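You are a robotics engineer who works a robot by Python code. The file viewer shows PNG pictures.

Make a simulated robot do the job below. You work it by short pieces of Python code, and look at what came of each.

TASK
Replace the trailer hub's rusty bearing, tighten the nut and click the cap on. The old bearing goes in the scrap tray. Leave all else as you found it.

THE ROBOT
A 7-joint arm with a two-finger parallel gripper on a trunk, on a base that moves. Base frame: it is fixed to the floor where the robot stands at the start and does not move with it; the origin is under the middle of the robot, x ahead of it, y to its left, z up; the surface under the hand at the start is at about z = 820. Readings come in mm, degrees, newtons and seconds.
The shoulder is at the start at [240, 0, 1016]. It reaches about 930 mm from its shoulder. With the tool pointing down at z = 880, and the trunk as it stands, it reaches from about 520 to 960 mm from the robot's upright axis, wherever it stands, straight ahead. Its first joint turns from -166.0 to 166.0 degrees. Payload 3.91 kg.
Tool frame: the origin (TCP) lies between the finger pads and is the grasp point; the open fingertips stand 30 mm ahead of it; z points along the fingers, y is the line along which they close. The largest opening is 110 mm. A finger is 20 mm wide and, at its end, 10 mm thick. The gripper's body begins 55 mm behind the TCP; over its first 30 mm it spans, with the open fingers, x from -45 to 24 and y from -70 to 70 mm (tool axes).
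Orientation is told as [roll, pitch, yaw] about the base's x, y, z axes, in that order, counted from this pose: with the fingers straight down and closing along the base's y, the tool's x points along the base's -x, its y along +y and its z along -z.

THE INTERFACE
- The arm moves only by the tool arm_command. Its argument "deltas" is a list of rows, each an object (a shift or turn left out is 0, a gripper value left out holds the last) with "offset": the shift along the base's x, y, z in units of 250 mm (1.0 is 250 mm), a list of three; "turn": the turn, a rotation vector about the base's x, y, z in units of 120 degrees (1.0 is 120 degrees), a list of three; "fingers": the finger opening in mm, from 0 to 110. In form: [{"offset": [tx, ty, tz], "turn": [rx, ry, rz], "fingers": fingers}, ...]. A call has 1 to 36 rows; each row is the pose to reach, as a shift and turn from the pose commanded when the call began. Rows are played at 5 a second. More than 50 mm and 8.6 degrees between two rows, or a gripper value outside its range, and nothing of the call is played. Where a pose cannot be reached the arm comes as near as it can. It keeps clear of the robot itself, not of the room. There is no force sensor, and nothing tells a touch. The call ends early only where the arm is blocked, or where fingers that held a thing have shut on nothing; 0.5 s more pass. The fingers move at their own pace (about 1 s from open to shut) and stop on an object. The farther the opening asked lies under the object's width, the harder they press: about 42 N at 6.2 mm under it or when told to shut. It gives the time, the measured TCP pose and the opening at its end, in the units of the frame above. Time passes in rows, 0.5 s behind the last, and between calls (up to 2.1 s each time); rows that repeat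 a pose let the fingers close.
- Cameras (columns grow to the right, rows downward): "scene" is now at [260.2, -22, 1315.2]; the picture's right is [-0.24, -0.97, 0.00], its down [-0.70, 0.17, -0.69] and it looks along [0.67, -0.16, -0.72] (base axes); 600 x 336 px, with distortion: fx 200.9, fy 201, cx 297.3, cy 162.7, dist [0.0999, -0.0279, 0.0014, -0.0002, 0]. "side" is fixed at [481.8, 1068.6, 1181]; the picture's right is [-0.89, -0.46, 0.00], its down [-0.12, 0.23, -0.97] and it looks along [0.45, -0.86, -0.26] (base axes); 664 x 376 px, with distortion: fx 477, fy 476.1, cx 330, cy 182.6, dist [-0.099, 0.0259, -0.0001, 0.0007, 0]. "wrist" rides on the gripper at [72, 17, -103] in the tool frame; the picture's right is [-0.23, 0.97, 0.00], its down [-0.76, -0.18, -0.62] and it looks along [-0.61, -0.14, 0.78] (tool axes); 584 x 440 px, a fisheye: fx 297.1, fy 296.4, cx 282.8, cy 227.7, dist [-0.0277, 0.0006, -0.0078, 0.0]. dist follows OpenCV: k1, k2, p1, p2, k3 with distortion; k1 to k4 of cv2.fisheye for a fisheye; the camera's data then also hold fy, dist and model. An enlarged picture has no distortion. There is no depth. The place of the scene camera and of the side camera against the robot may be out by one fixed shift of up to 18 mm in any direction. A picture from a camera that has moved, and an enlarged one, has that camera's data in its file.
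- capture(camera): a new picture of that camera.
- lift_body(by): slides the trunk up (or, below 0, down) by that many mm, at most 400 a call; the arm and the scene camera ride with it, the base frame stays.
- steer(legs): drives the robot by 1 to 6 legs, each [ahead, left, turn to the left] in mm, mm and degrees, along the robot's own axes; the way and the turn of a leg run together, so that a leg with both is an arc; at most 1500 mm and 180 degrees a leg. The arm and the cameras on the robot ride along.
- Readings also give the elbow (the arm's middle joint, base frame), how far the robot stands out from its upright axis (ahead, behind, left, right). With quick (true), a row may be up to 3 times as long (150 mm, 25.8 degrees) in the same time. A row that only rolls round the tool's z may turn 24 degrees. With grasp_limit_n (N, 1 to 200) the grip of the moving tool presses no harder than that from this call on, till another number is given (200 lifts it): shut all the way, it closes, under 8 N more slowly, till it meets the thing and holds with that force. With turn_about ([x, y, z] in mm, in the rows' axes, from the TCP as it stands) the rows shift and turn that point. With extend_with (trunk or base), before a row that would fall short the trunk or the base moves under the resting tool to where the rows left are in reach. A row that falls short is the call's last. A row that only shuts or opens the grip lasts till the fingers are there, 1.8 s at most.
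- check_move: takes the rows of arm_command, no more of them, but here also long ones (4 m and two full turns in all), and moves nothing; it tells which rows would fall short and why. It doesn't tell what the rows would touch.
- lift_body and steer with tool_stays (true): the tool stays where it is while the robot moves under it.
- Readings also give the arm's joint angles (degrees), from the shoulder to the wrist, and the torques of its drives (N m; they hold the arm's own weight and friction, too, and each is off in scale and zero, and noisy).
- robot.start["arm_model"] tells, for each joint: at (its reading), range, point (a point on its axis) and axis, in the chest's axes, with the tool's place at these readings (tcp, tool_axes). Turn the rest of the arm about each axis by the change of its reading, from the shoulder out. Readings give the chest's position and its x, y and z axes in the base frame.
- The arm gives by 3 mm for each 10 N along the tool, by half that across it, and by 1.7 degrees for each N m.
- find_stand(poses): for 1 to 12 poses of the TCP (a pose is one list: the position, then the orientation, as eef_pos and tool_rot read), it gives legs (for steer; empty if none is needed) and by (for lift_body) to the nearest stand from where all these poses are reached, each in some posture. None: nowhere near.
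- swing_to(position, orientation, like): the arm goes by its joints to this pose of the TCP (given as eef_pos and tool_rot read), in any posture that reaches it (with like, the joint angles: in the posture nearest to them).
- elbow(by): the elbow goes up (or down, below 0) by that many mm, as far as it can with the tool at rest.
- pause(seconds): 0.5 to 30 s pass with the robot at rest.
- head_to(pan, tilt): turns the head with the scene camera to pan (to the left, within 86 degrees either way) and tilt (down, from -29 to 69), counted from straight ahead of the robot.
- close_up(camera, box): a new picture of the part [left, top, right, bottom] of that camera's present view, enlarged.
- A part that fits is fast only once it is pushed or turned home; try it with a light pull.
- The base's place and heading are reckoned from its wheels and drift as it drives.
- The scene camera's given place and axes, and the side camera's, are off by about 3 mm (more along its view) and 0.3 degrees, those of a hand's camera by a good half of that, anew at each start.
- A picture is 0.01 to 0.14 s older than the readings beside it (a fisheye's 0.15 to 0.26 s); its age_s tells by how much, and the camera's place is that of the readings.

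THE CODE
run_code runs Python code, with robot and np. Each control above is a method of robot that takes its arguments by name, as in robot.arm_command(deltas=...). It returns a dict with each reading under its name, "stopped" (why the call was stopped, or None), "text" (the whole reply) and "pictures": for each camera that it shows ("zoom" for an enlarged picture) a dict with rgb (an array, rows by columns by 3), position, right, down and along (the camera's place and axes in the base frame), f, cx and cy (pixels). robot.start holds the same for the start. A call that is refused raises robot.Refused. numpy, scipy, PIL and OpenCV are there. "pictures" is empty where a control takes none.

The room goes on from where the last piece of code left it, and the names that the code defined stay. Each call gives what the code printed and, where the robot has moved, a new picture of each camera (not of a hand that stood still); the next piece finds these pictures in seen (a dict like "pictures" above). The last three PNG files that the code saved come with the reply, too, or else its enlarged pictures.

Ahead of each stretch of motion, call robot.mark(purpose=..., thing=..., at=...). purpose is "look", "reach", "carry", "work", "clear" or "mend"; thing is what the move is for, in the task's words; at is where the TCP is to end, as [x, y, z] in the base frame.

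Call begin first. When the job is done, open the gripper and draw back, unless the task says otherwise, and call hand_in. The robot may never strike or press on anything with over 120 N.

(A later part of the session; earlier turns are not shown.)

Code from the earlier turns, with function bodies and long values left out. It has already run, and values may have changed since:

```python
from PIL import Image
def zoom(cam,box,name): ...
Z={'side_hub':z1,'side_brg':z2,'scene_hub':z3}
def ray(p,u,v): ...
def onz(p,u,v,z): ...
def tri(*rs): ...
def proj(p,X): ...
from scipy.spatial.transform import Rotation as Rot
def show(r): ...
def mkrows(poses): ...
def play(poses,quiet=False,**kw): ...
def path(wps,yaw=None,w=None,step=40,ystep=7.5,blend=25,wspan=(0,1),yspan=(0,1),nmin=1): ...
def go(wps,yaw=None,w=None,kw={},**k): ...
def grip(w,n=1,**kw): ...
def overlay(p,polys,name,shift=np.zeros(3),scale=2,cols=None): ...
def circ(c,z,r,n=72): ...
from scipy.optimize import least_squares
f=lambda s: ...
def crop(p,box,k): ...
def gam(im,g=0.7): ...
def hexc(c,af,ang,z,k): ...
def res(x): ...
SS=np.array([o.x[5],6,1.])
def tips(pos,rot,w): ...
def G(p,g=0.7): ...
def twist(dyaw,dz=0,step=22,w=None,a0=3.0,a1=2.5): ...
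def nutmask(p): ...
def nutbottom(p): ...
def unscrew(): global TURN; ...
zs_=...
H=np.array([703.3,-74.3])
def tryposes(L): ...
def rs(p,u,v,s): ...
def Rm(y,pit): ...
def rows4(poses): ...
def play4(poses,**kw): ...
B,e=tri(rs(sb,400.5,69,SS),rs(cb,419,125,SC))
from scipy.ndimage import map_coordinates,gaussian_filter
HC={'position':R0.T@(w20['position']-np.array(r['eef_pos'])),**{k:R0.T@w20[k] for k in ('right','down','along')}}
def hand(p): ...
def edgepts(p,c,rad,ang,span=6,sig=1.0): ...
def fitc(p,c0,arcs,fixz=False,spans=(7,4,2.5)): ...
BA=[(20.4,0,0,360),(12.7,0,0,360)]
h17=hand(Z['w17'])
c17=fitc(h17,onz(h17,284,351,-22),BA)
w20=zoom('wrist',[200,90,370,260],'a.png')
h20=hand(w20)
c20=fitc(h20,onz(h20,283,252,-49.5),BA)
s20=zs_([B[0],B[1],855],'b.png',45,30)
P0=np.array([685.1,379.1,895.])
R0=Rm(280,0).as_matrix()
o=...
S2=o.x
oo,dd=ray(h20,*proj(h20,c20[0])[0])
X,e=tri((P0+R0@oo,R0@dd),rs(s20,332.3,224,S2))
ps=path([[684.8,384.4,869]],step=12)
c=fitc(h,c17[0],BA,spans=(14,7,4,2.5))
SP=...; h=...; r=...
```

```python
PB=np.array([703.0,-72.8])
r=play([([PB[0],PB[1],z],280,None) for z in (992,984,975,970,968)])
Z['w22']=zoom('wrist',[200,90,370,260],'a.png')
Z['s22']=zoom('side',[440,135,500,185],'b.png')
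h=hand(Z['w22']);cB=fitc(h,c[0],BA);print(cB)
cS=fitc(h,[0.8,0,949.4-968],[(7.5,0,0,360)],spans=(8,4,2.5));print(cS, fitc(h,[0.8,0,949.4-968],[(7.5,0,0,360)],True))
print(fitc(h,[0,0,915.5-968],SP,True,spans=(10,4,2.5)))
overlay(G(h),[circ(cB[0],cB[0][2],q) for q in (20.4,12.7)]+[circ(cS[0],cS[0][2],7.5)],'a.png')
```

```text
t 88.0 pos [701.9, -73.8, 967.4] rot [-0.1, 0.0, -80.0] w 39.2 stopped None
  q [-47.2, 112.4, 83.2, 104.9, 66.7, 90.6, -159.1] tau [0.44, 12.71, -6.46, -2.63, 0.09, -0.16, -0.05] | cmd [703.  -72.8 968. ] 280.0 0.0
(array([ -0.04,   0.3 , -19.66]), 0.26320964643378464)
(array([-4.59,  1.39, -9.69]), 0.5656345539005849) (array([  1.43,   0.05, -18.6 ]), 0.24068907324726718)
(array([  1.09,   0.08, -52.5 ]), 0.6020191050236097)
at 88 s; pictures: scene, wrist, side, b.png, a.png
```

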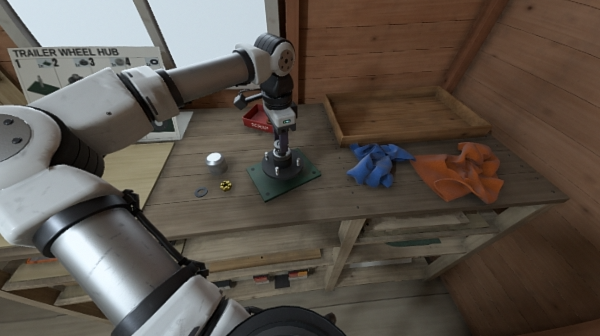

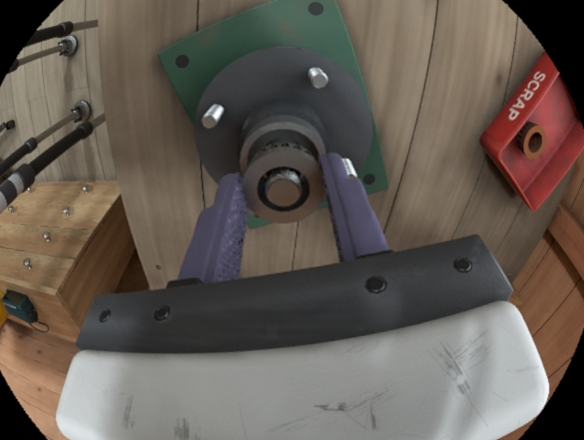

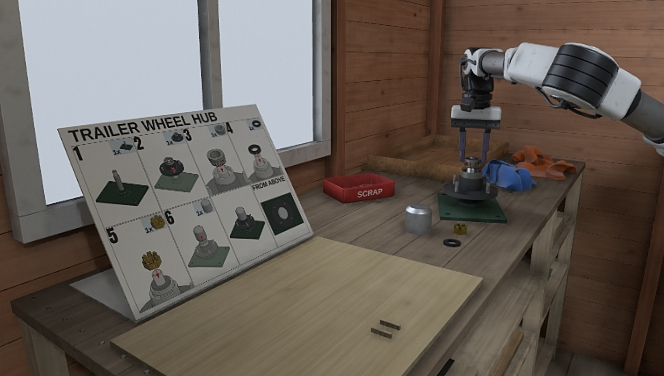

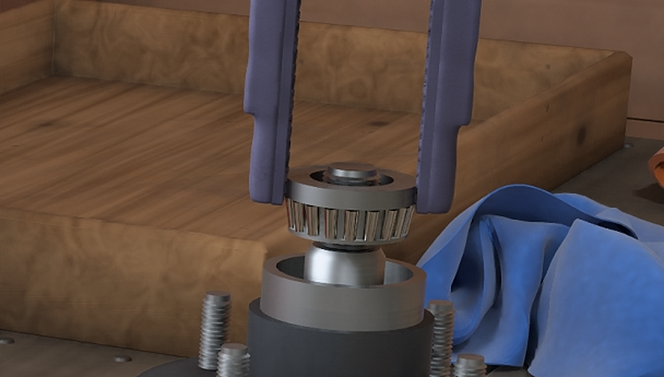

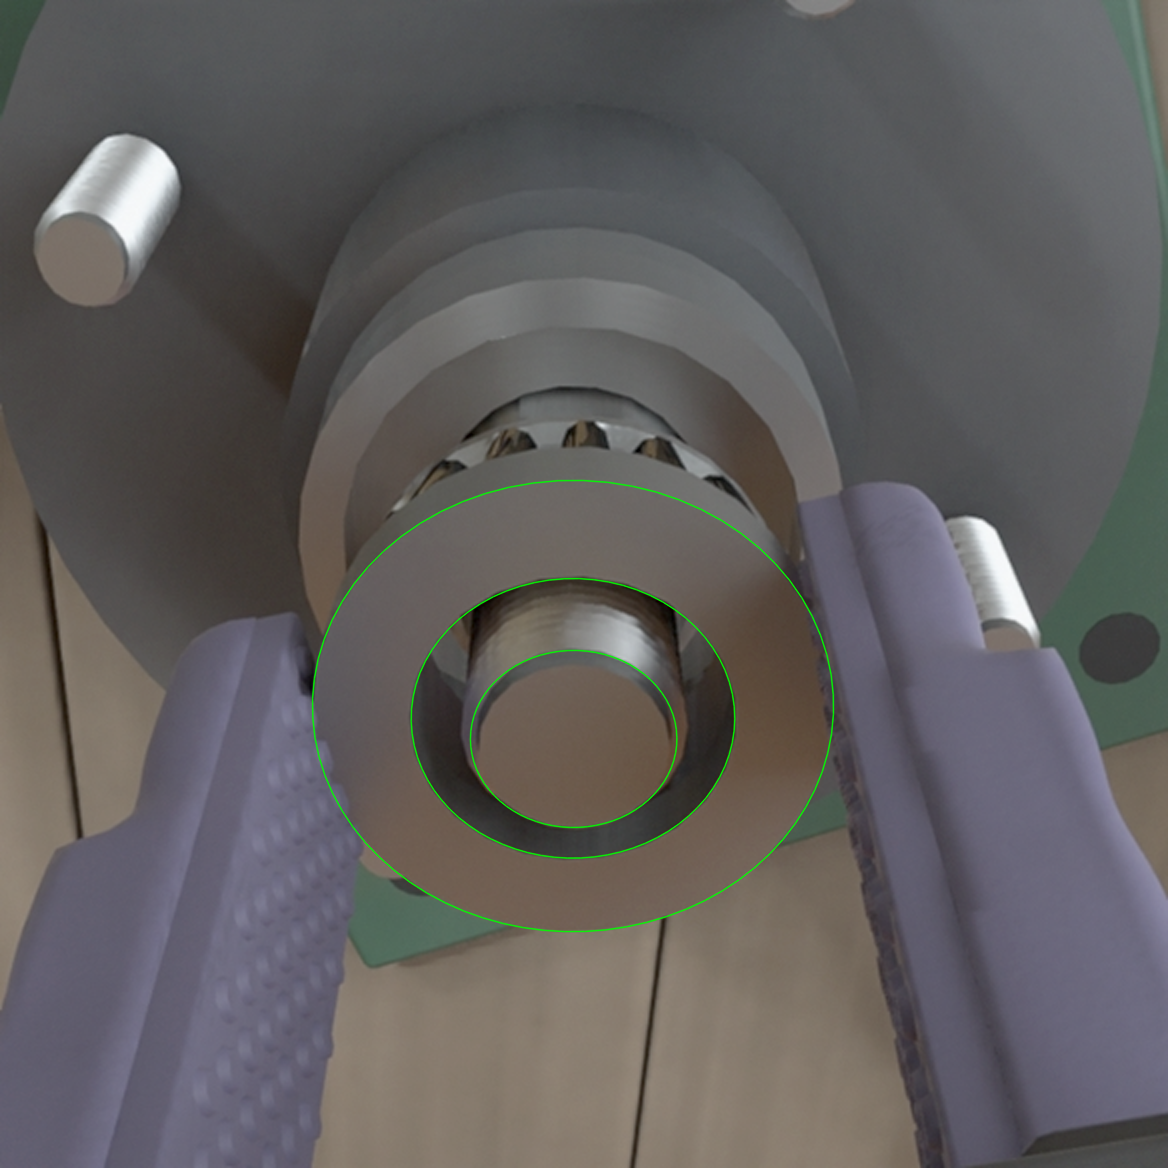

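```python
PB=np.array([703.0,-73.0])
robot.mark(purpose='work',thing='new bearing',at=[PB[0],PB[1],945])
r=play([([PB[0],PB[1],z],280,None) for z in (965,961,957,953,949.5,947,945)])
Z['w23']=zoom('wrist',[200,90,370,260],'a.png')
Z['s23']=zoom('side',[440,135,500,185],'b.png')
Image.fromarray(np.hstack([gam(crop(Z[k],(240,150,460,310),4)['rgb']) for k in ('s16','s23')])).save('b.png')
```

```text
t 89.6 pos [702.9, -72.8, 948.6] rot [-0.1, 0.1, -80.1] w 39.2 stopped None
  q [-47.1, 111.2, 85.1, 106.1, 68.3, 88.8, -159.6] tau [0.84, 11.62, -4.88, -2.08, -0.03, -0.11, -0.06] | cmd [703. -73. 945.] 280.0 0.0
at 90 s; pictures: scene, wrist, side, a.png, b.png
```

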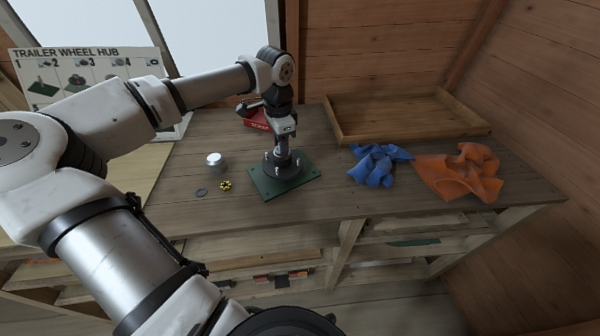

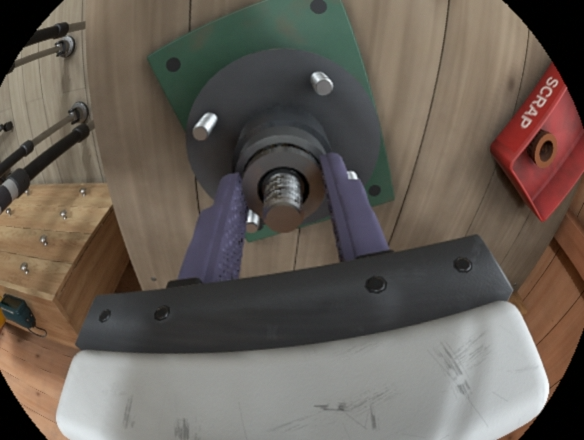

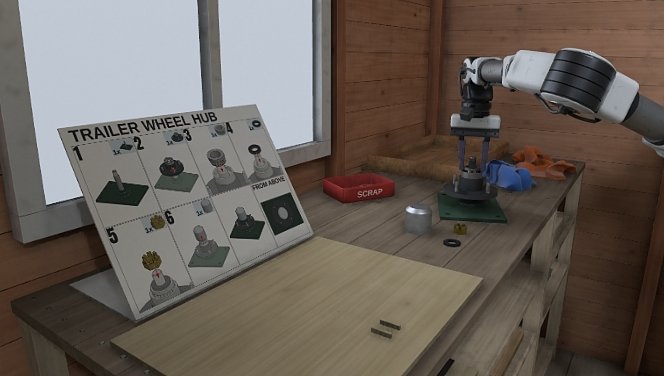

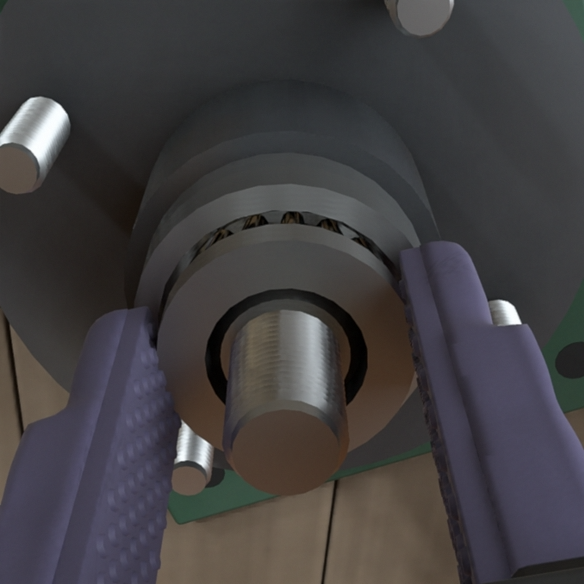

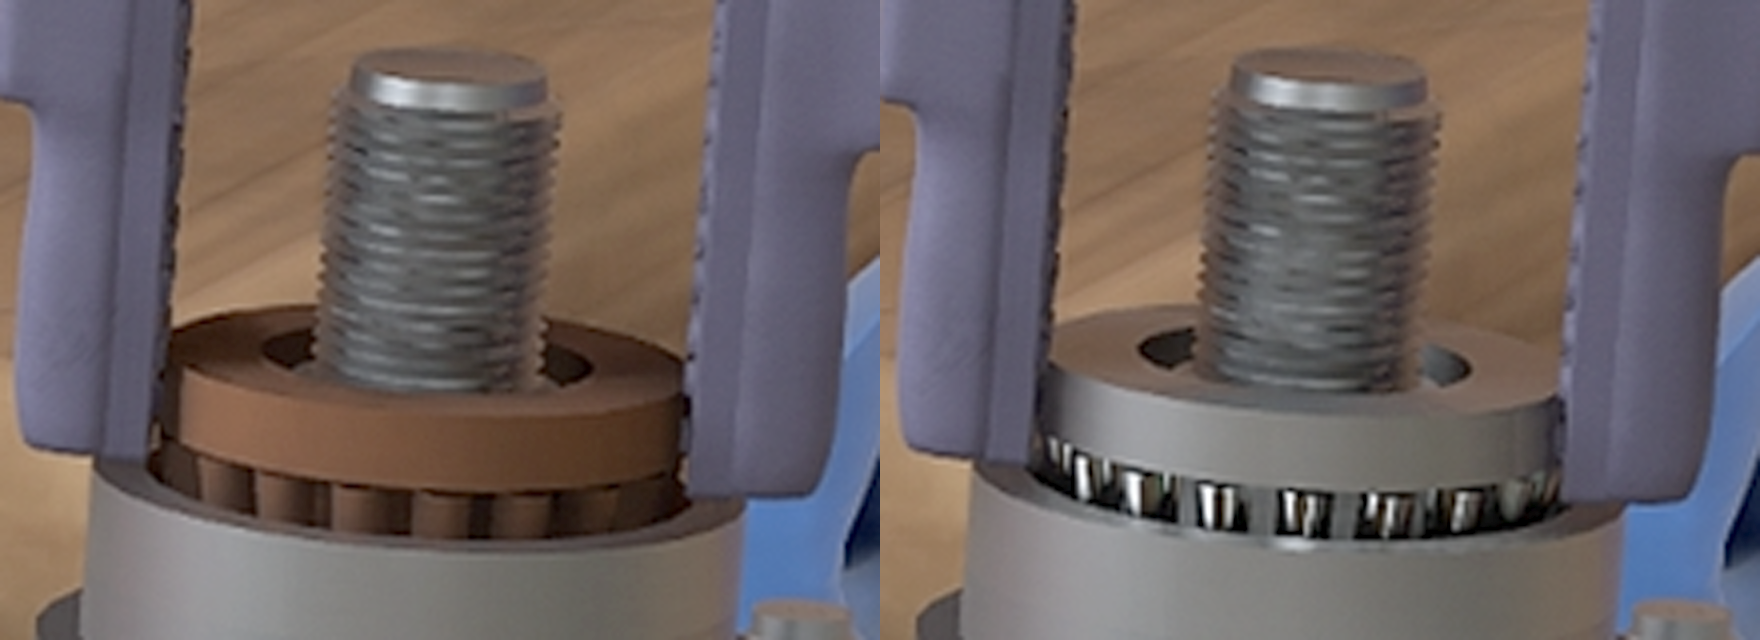

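```python
robot.mark(purpose='clear',thing='new bearing',at=[PB[0],PB[1],1000])
r=play([([PB[0],PB[1],947.5],280,54)])
robot.mark(purpose='reach',thing='washer',at=[685,175,850.3])
ps=path([[PB[0],PB[1],1012],[685,175,960],[685,175,854]],blend=35,step=38,w=48,wspan=(0.3,1))+[([685,175,850.3],280,None)]
print([np.round(p[0]).tolist() for p in ps[:4]])
r=play(ps)
WA=[(17.2,0,0,360),(9.3,0,0,360)]
h13=hand(Z['w15']);cW0=fitc(h13,onz(h13,284,338,-26.3),WA,True);print(cW0)
Z['w24']=zoom('wrist',[200,90,370,260],'a.png')
h=hand(Z['w24']);cW=fitc(h,cW0[0],WA,True);print(cW)
Z['s24']=zs_([685,175,830],'b.png')
Z['c24']=zoom('scene',[255,135,311,180],'c.png')
```

```text
t 90.2 pos [702.9, -72.9, 948.5] rot [-0.1, 0.1, -80.1] w 54.4 stopped None
  q [-47.1, 111.2, 85.1, 106.2, 68.3, 88.8, -159.6] tau [0.17, 12.68, -6.52, -2.48, 0.13, -0.12, -0.07] | cmd [703.  -73.  947.5] 280.0 54.0
[[703.0, -73.0, 962.0], [703.0, -72.0, 991.0], [701.0, -42.0, 1005.0], [698.0, -6.0, 998.0]]
t 93.5 pos [685.5, 176.0, 851.2] rot [0.0, 0.0, -80.1] w 48.2 stopped None
  q [-75.8, 98.0, 90.0, 108.1, 82.5, 87.6, -132.0] tau [0.35, 13.66, -6.68, -0.99, 0.14, -0.14, -0.03] | cmd [685.  175.  850.3] 280.0 48.0
(array([ -0.23,   0.11, -26.3 ]), 1.0249610944948695)
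(array([ -0.56,  -0.16, -26.3 ]), 0.8142270211448335)
at 93 s; pictures: scene, wrist, side, a.png, b.png, c.png
```

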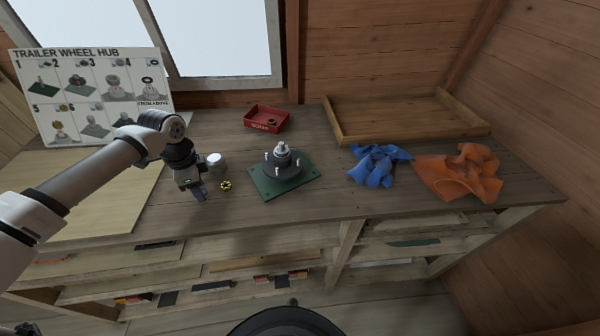

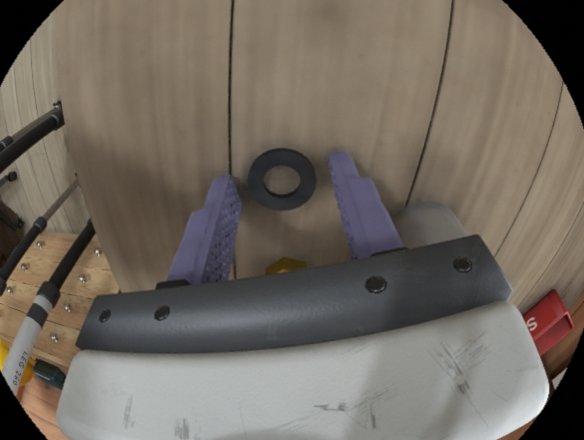

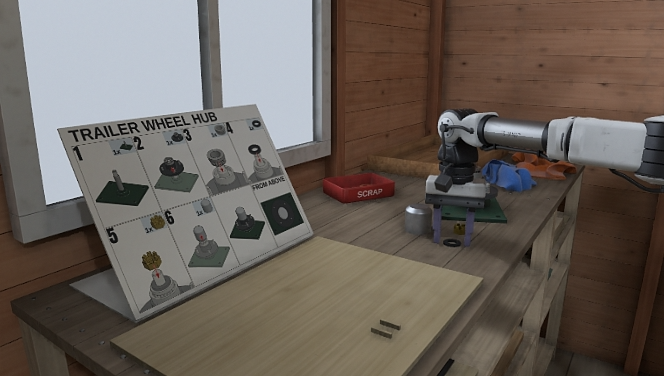

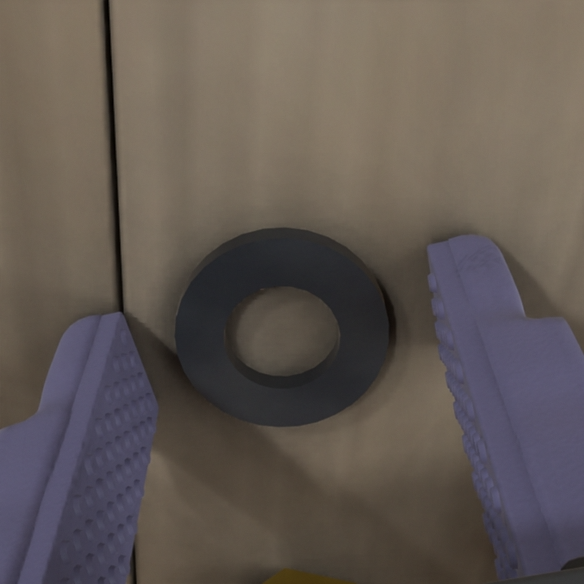

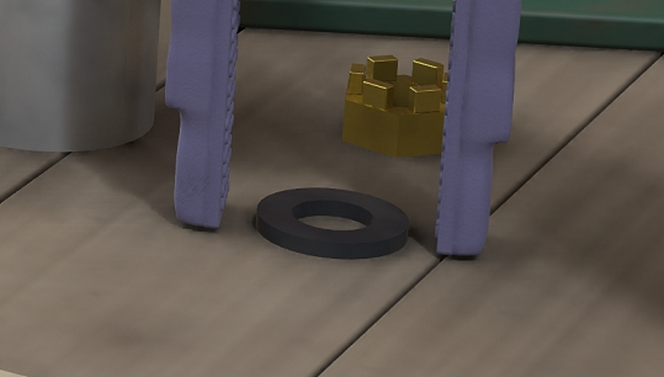

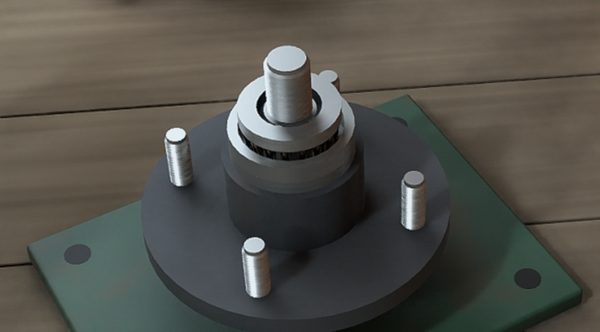

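```python
r=grip(0,grasp_limit_n=25)
if 31<r['width']<36:
    robot.mark(purpose='carry',thing='washer',at=[H[0],H[1],956])
    ps=path([[685,175,960],[H[0],H[1],1015],[H[0],H[1],987]],blend=40,step=36)+[([H[0],H[1],984],280,None)]
    print([np.round(p[0]).tolist() for p in ps[-6:]])
    r=play(ps)
    Z['s25']=zoom('side',[440,135,500,185],'b.png')
    Z['w25']=zoom('wrist',[200,90,370,260],'a.png')
    WA=[(17.5,0,0,360),(9.3,0,0,360)]
    for k,zz in (('w13',989),('w25',984)):
        h=hand(Z[k]);print(k,fitc(h,cW0[0],WA,True),fitc(h,[0,0,915.5-zz],SP[:1],True,spans=(8,4,2.5)),fitc(h,[0,0,949.4-zz],[(7.5,0,-100,80)],True,spans=(8,4,2.5)))
    Image.fromarray(np.hstack([gam(crop(Z[k],(250,90,460,310),4)['rgb']) for k in ('s13','s25')])).save('b.png')
    Image.fromarray(np.hstack([gam(crop(Z[k],(150,80,420,440),3)['rgb'],0.6) for k in ('w13','w25')])).save('a.png')
```

```text
t 94.5 pos [685.4, 176.1, 851.0] rot [0.0, 0.0, -80.1] w 33.5 stopped None
  q [-75.8, 97.9, 90.0, 108.1, 82.5, 87.6, -132.0] tau [0.37, 13.68, -7.01, -1.36, 0.05, -0.03, 0.04] | cmd [685.  175.  850.3] 280.0 0.0
[[698.0, -2.0, 999.0], [700.0, -35.0, 1006.0], [703.0, -64.0, 1009.0], [703.0, -74.0, 997.0], [703.0, -74.0, 987.0], [703.0, -74.0, 984.0]]
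t 97.7 pos [704.5, -73.8, 983.7] rot [0.0, 0.0, -80.1] w 33.4 stopped None
  q [-47.0, 113.5, 81.9, 103.8, 65.4, 91.8, -158.7] tau [0.89, 12.97, -6.37, -3.06, -0.02, -0.03, -0.08] | cmd [703.3 -74.3 984. ] 280.0 0.0
w13 (array([ -0.21,   0.09, -26.3 ]), 1.2162013260833584) (array([  0.49,  -0.24, -73.5 ]), 0.2879248023356171) (array([  1.38,  -0.34, -39.6 ]), 0.23034931013886567)
w25 (array([  0.03,   0.09, -26.3 ]), 1.0749854058754504) (array([ -0.63,   0.07, -68.5 ]), 0.2390321550363495) (array([ -0.7 ,   0.24, -34.6 ]), 0.23985308610076103)
at 98 s; pictures: scene, wrist, side, b.png, a.png
```

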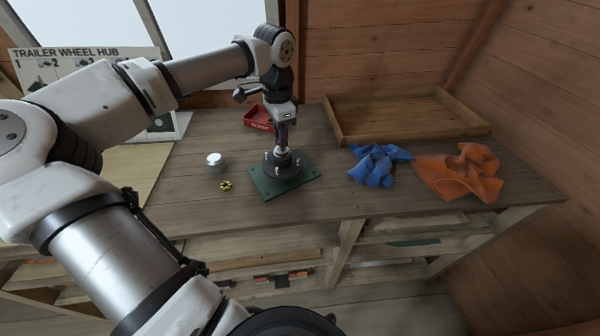

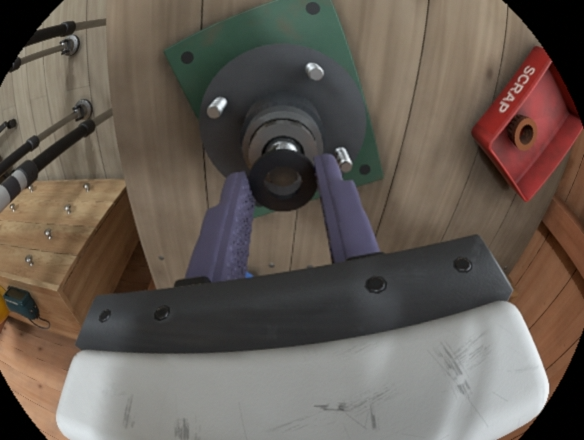

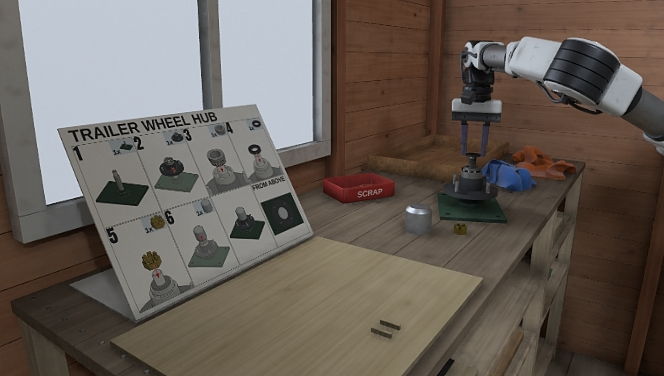

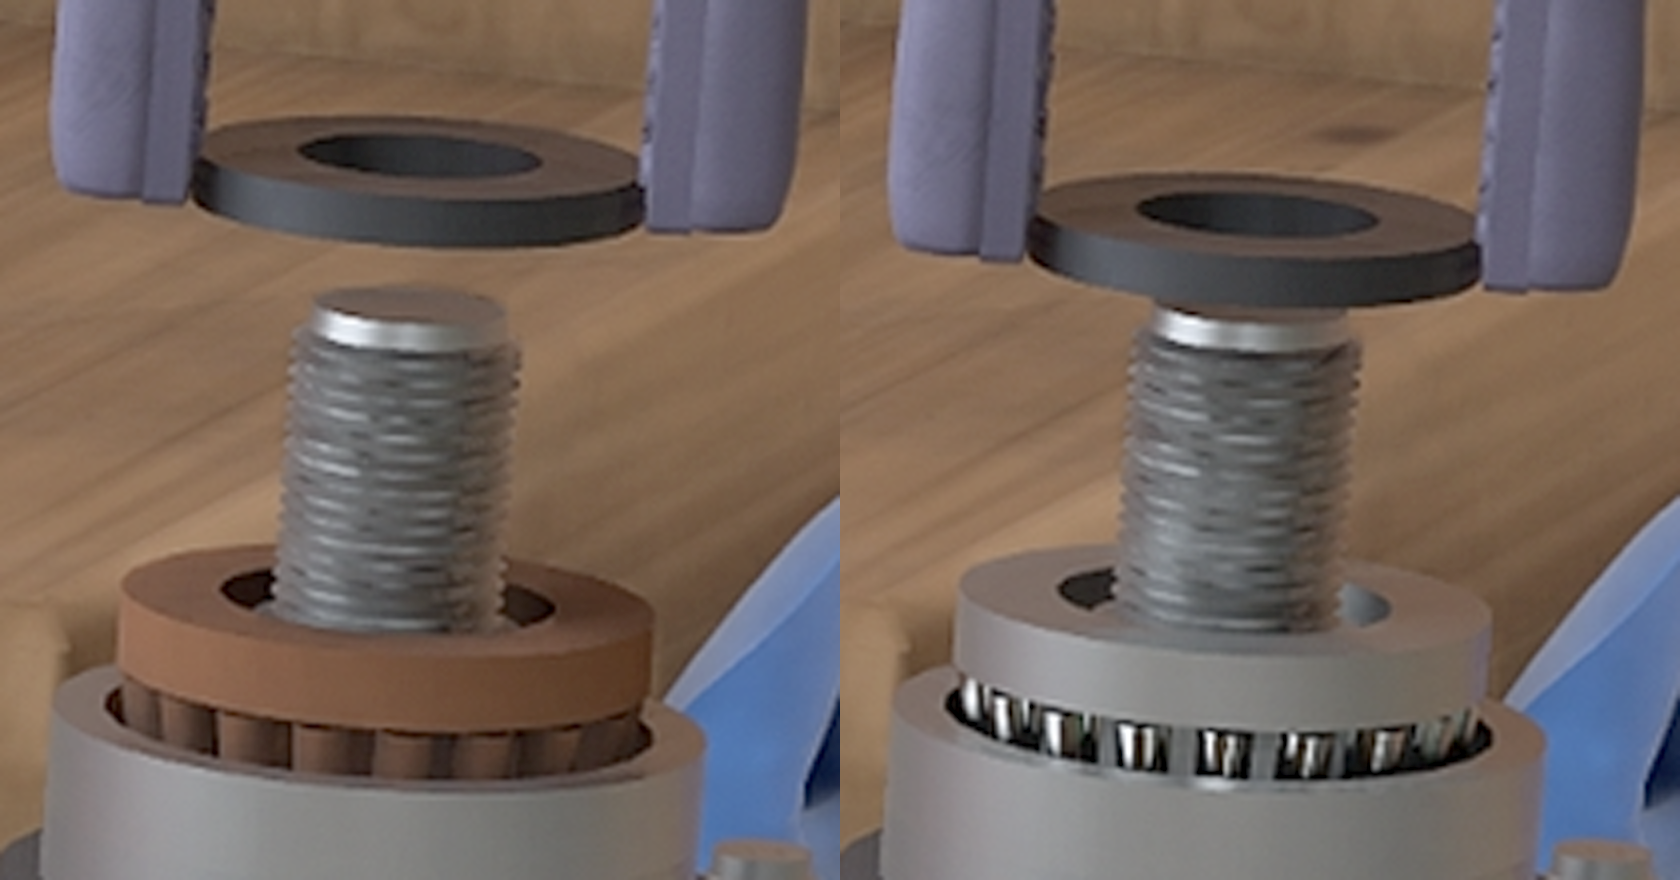

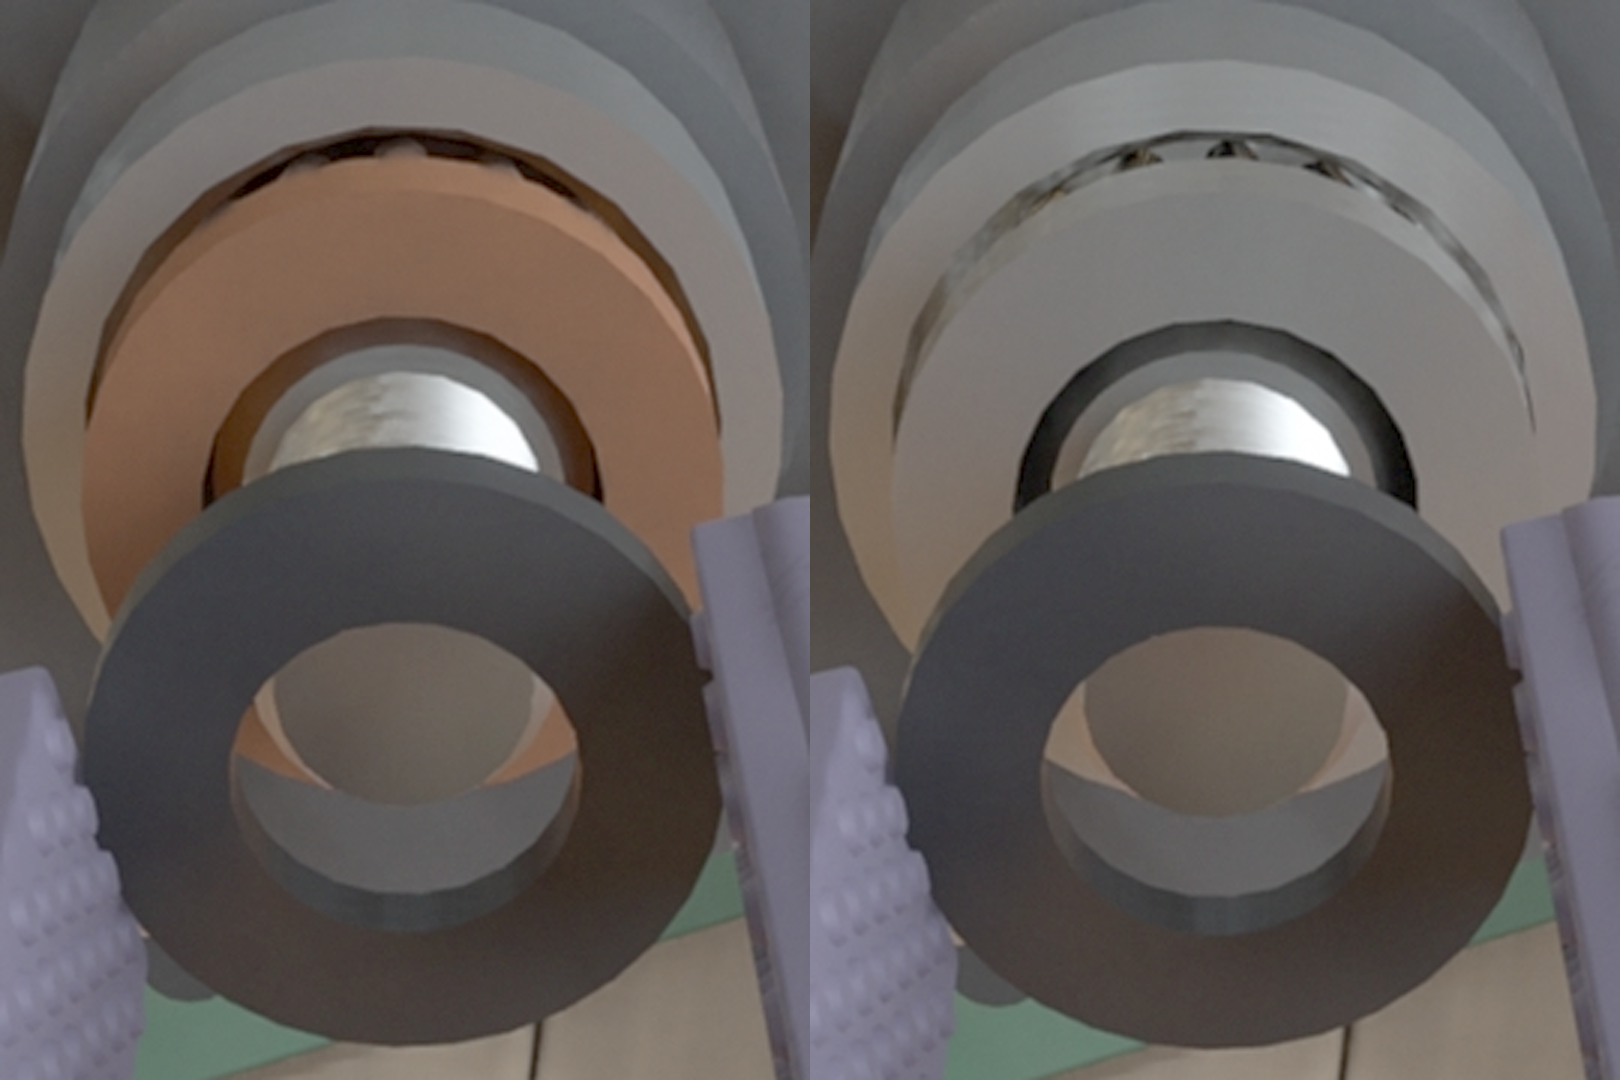

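```python
PW=np.array([703.2,-73.95])
r=play([([PW[0],PW[1],z],280,None) for z in (982,980,978,976,974)])
Z['s26']=zoom('side',[440,135,500,185],'b.png')
Z['w26']=zoom('wrist',[200,90,370,260],'a.png')
Image.fromarray(np.hstack([gam(crop(Z[k],(250,90,460,310),4)['rgb']) for k in ('s25','s26')])).save('b.png')
```

```text
t 99.0 pos [703.8, -74.2, 974.5] rot [0.0, 0.0, -80.1] w 33.4 stopped None
  q [-47.0, 112.9, 82.8, 104.4, 66.1, 91.0, -159.0] tau [0.19, 12.94, -6.43, -2.71, 0.11, -0.13, -0.05] | cmd [703.2 -74.  974. ] 280.0 0.0
at 99 s; pictures: scene, wrist, side, a.png, b.png
```

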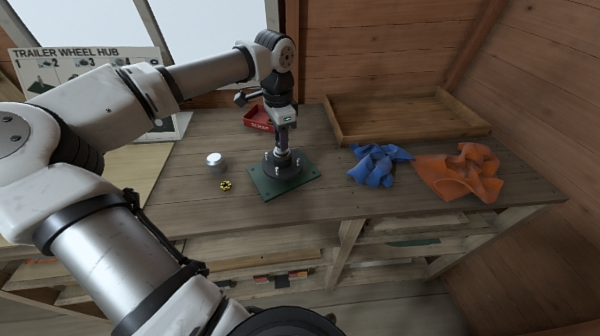

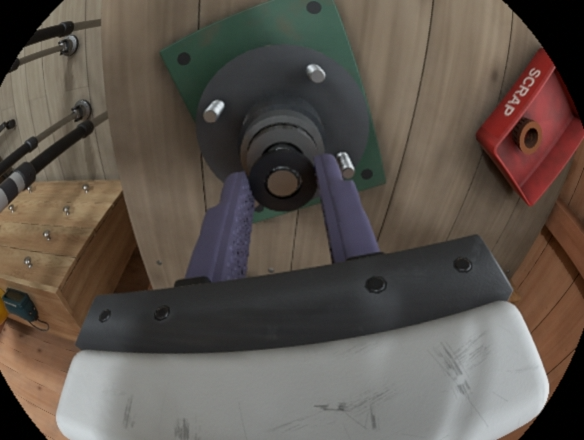

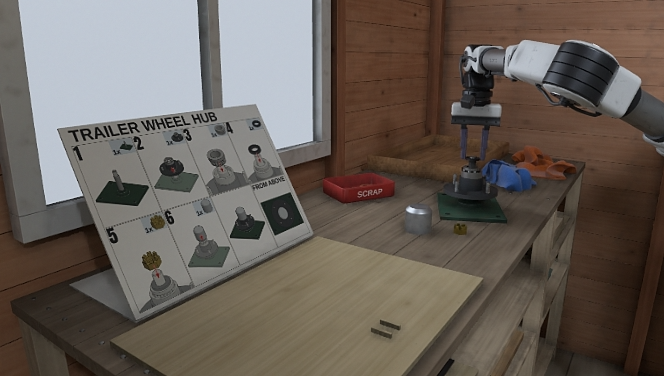

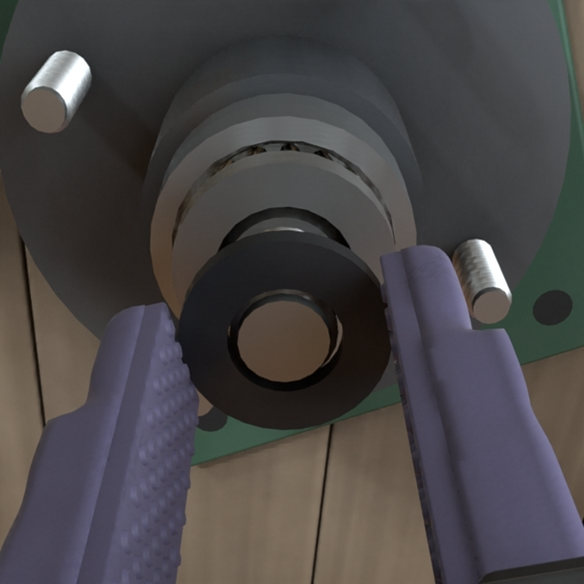

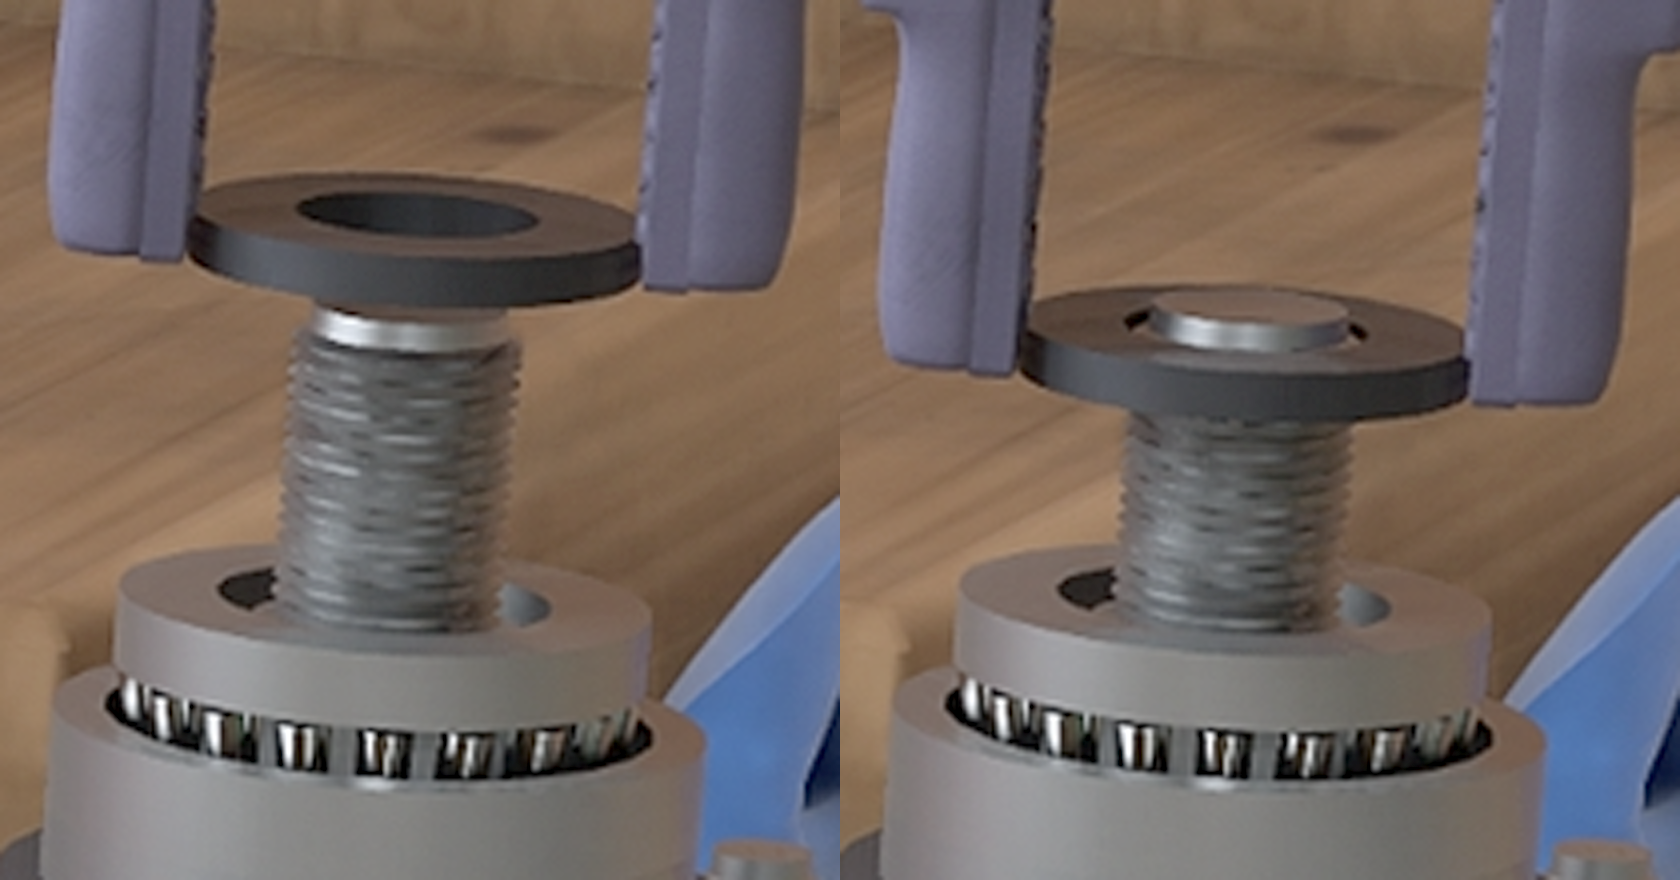

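```python
r=play([([PW[0],PW[1],z],280,None) for z in (971,966,961,957.5,955.5)])
Z['s27']=zoom('side',[440,135,500,185],'b.png')
Z['w27']=zoom('wrist',[200,90,370,260],'a.png')
Image.fromarray(np.hstack([gam(crop(Z[k],(250,130,460,310),4)['rgb']) for k in ('s12','s27')])).save('b.png')
```

```text
t 100.4 pos [701.1, -73.6, 956.9] rot [0.0, 0.0, -80.1] w 33.4 stopped None
  q [-47.1, 111.3, 83.8, 105.8, 67.9, 89.9, -159.7] tau [0.19, 12.25, -6.27, -2.53, -0.02, 0.14, -0.05] | cmd [703.2 -74.  955.5] 280.0 0.0
at 100 s; pictures: scene, wrist, side, a.png, b.png
```

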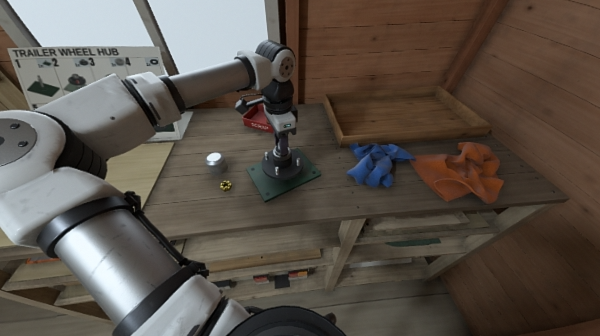

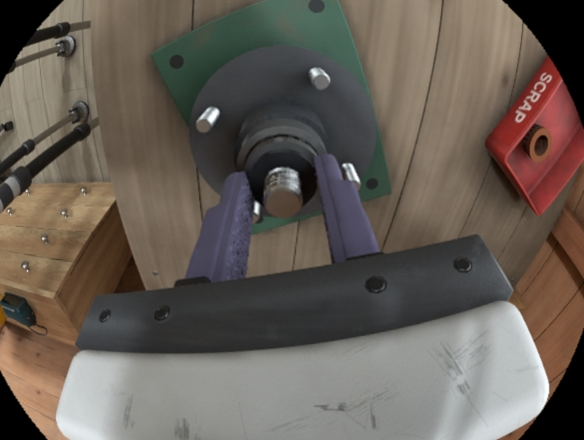

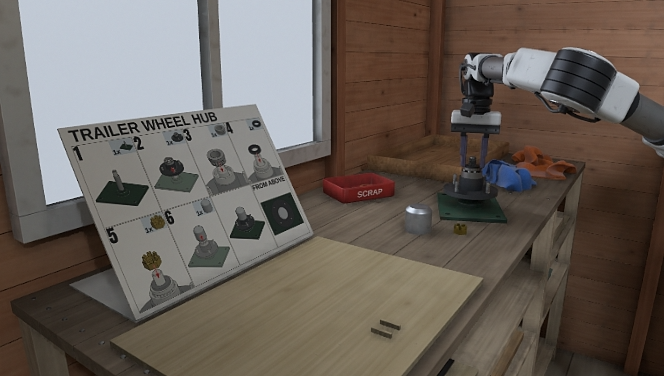

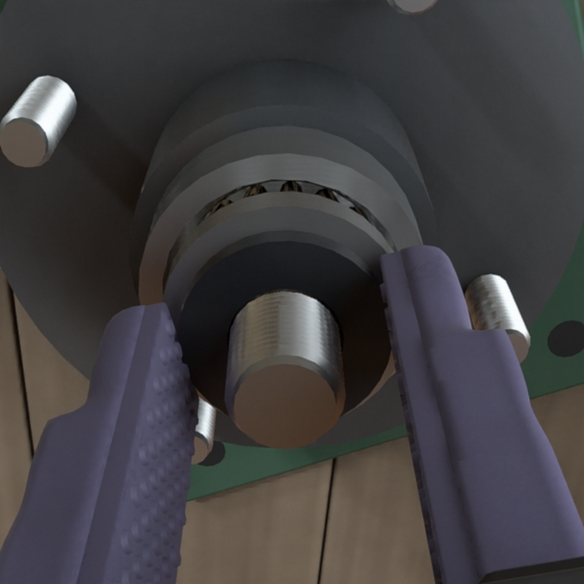

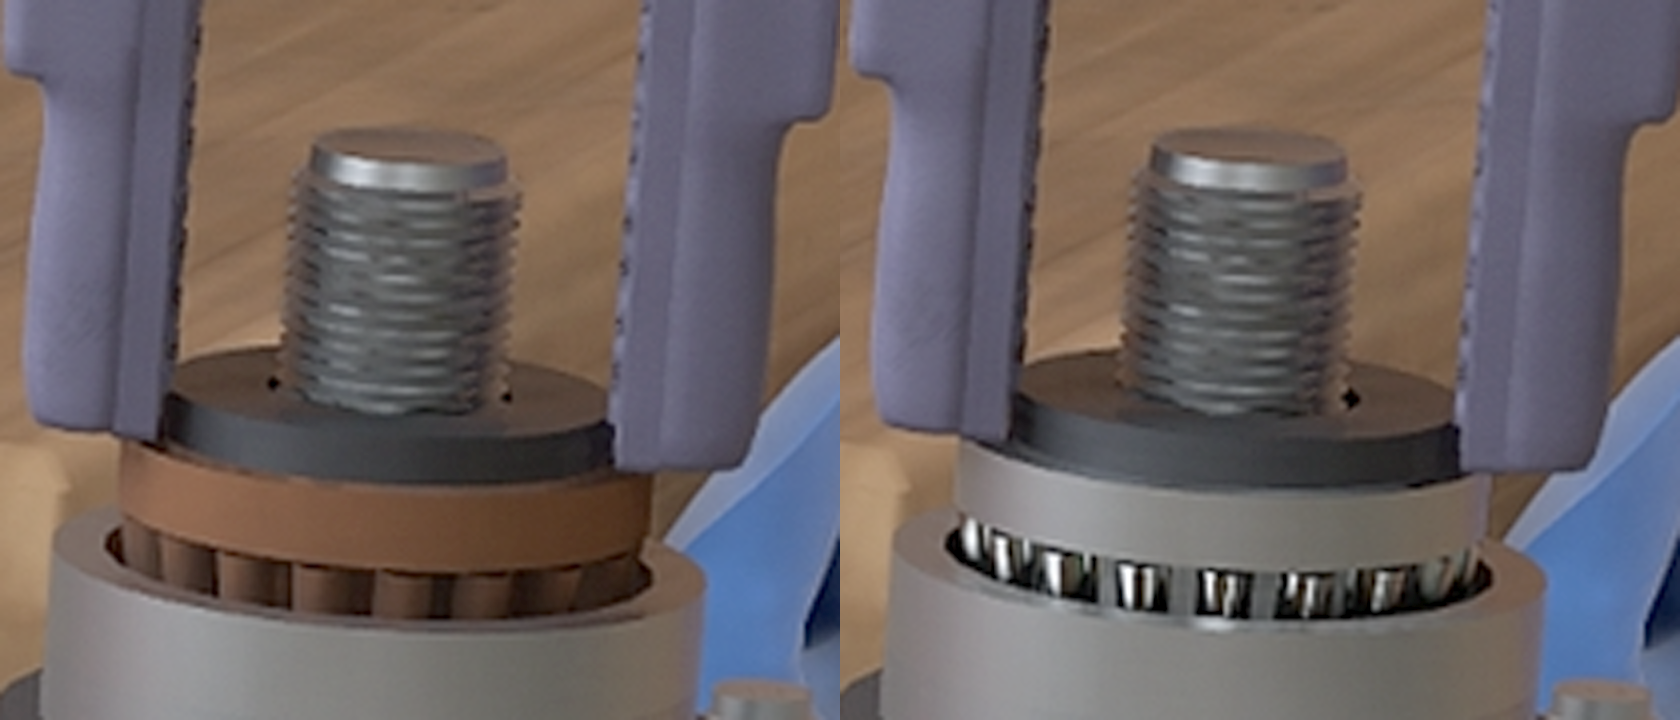

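```python
robot.mark(purpose='clear',thing='washer',at=[PW[0],PW[1],1000])
r=play([([703.4,PW[1],956.3],280,48)],grasp_limit_n=200)
robot.mark(purpose='reach',thing='nut',at=[685,105,851.2])
ps=path([[703.4,PW[1],1014],[685,105,965],[685,105,855]],blend=33,step=36,w=42,wspan=(0.3,1))+[([685,105,851.2],280,None)]
print([np.round(p[0]).tolist() for p in ps[:4]])
r=play(ps)
Z['w28']=zoom('wrist',[200,90,370,260],'a.png')
Z['c28']=zoom('scene',[255,135,311,180],'c.png')
Image.fromarray(np.hstack([gam(crop(Z[k],(150,200,420,480),3)['rgb'],0.6) for k in ('w9','w28')])).save('a.png')
```

```text
t 101.3 pos [701.1, -73.6, 956.8] rot [0.0, 0.0, -80.1] w 47.7 stopped None
  q [-47.2, 111.3, 83.8, 105.8, 67.9, 89.9, -159.7] tau [0.61, 13.19, -6.61, -3.02, 0.03, -0.04, -0.06] | cmd [703.4 -74.  956.3] 280.0 48.0
[[703.0, -74.0, 970.0], [703.0, -72.0, 996.0], [700.0, -44.0, 1006.0], [697.0, -12.0, 997.0]]
t 104.3 pos [683.8, 105.0, 851.9] rot [0.0, 0.0, -80.1] w 42.8 stopped None
  q [-69.9, 99.8, 90.5, 112.5, 81.2, 85.8, -142.1] tau [0.58, 13.2, -6.61, -1.24, 0.12, -0.16, -0.04] | cmd [685.  105.  851.2] 280.0 42.0
at 104 s; pictures: scene, wrist, side, c.png, a.png
```

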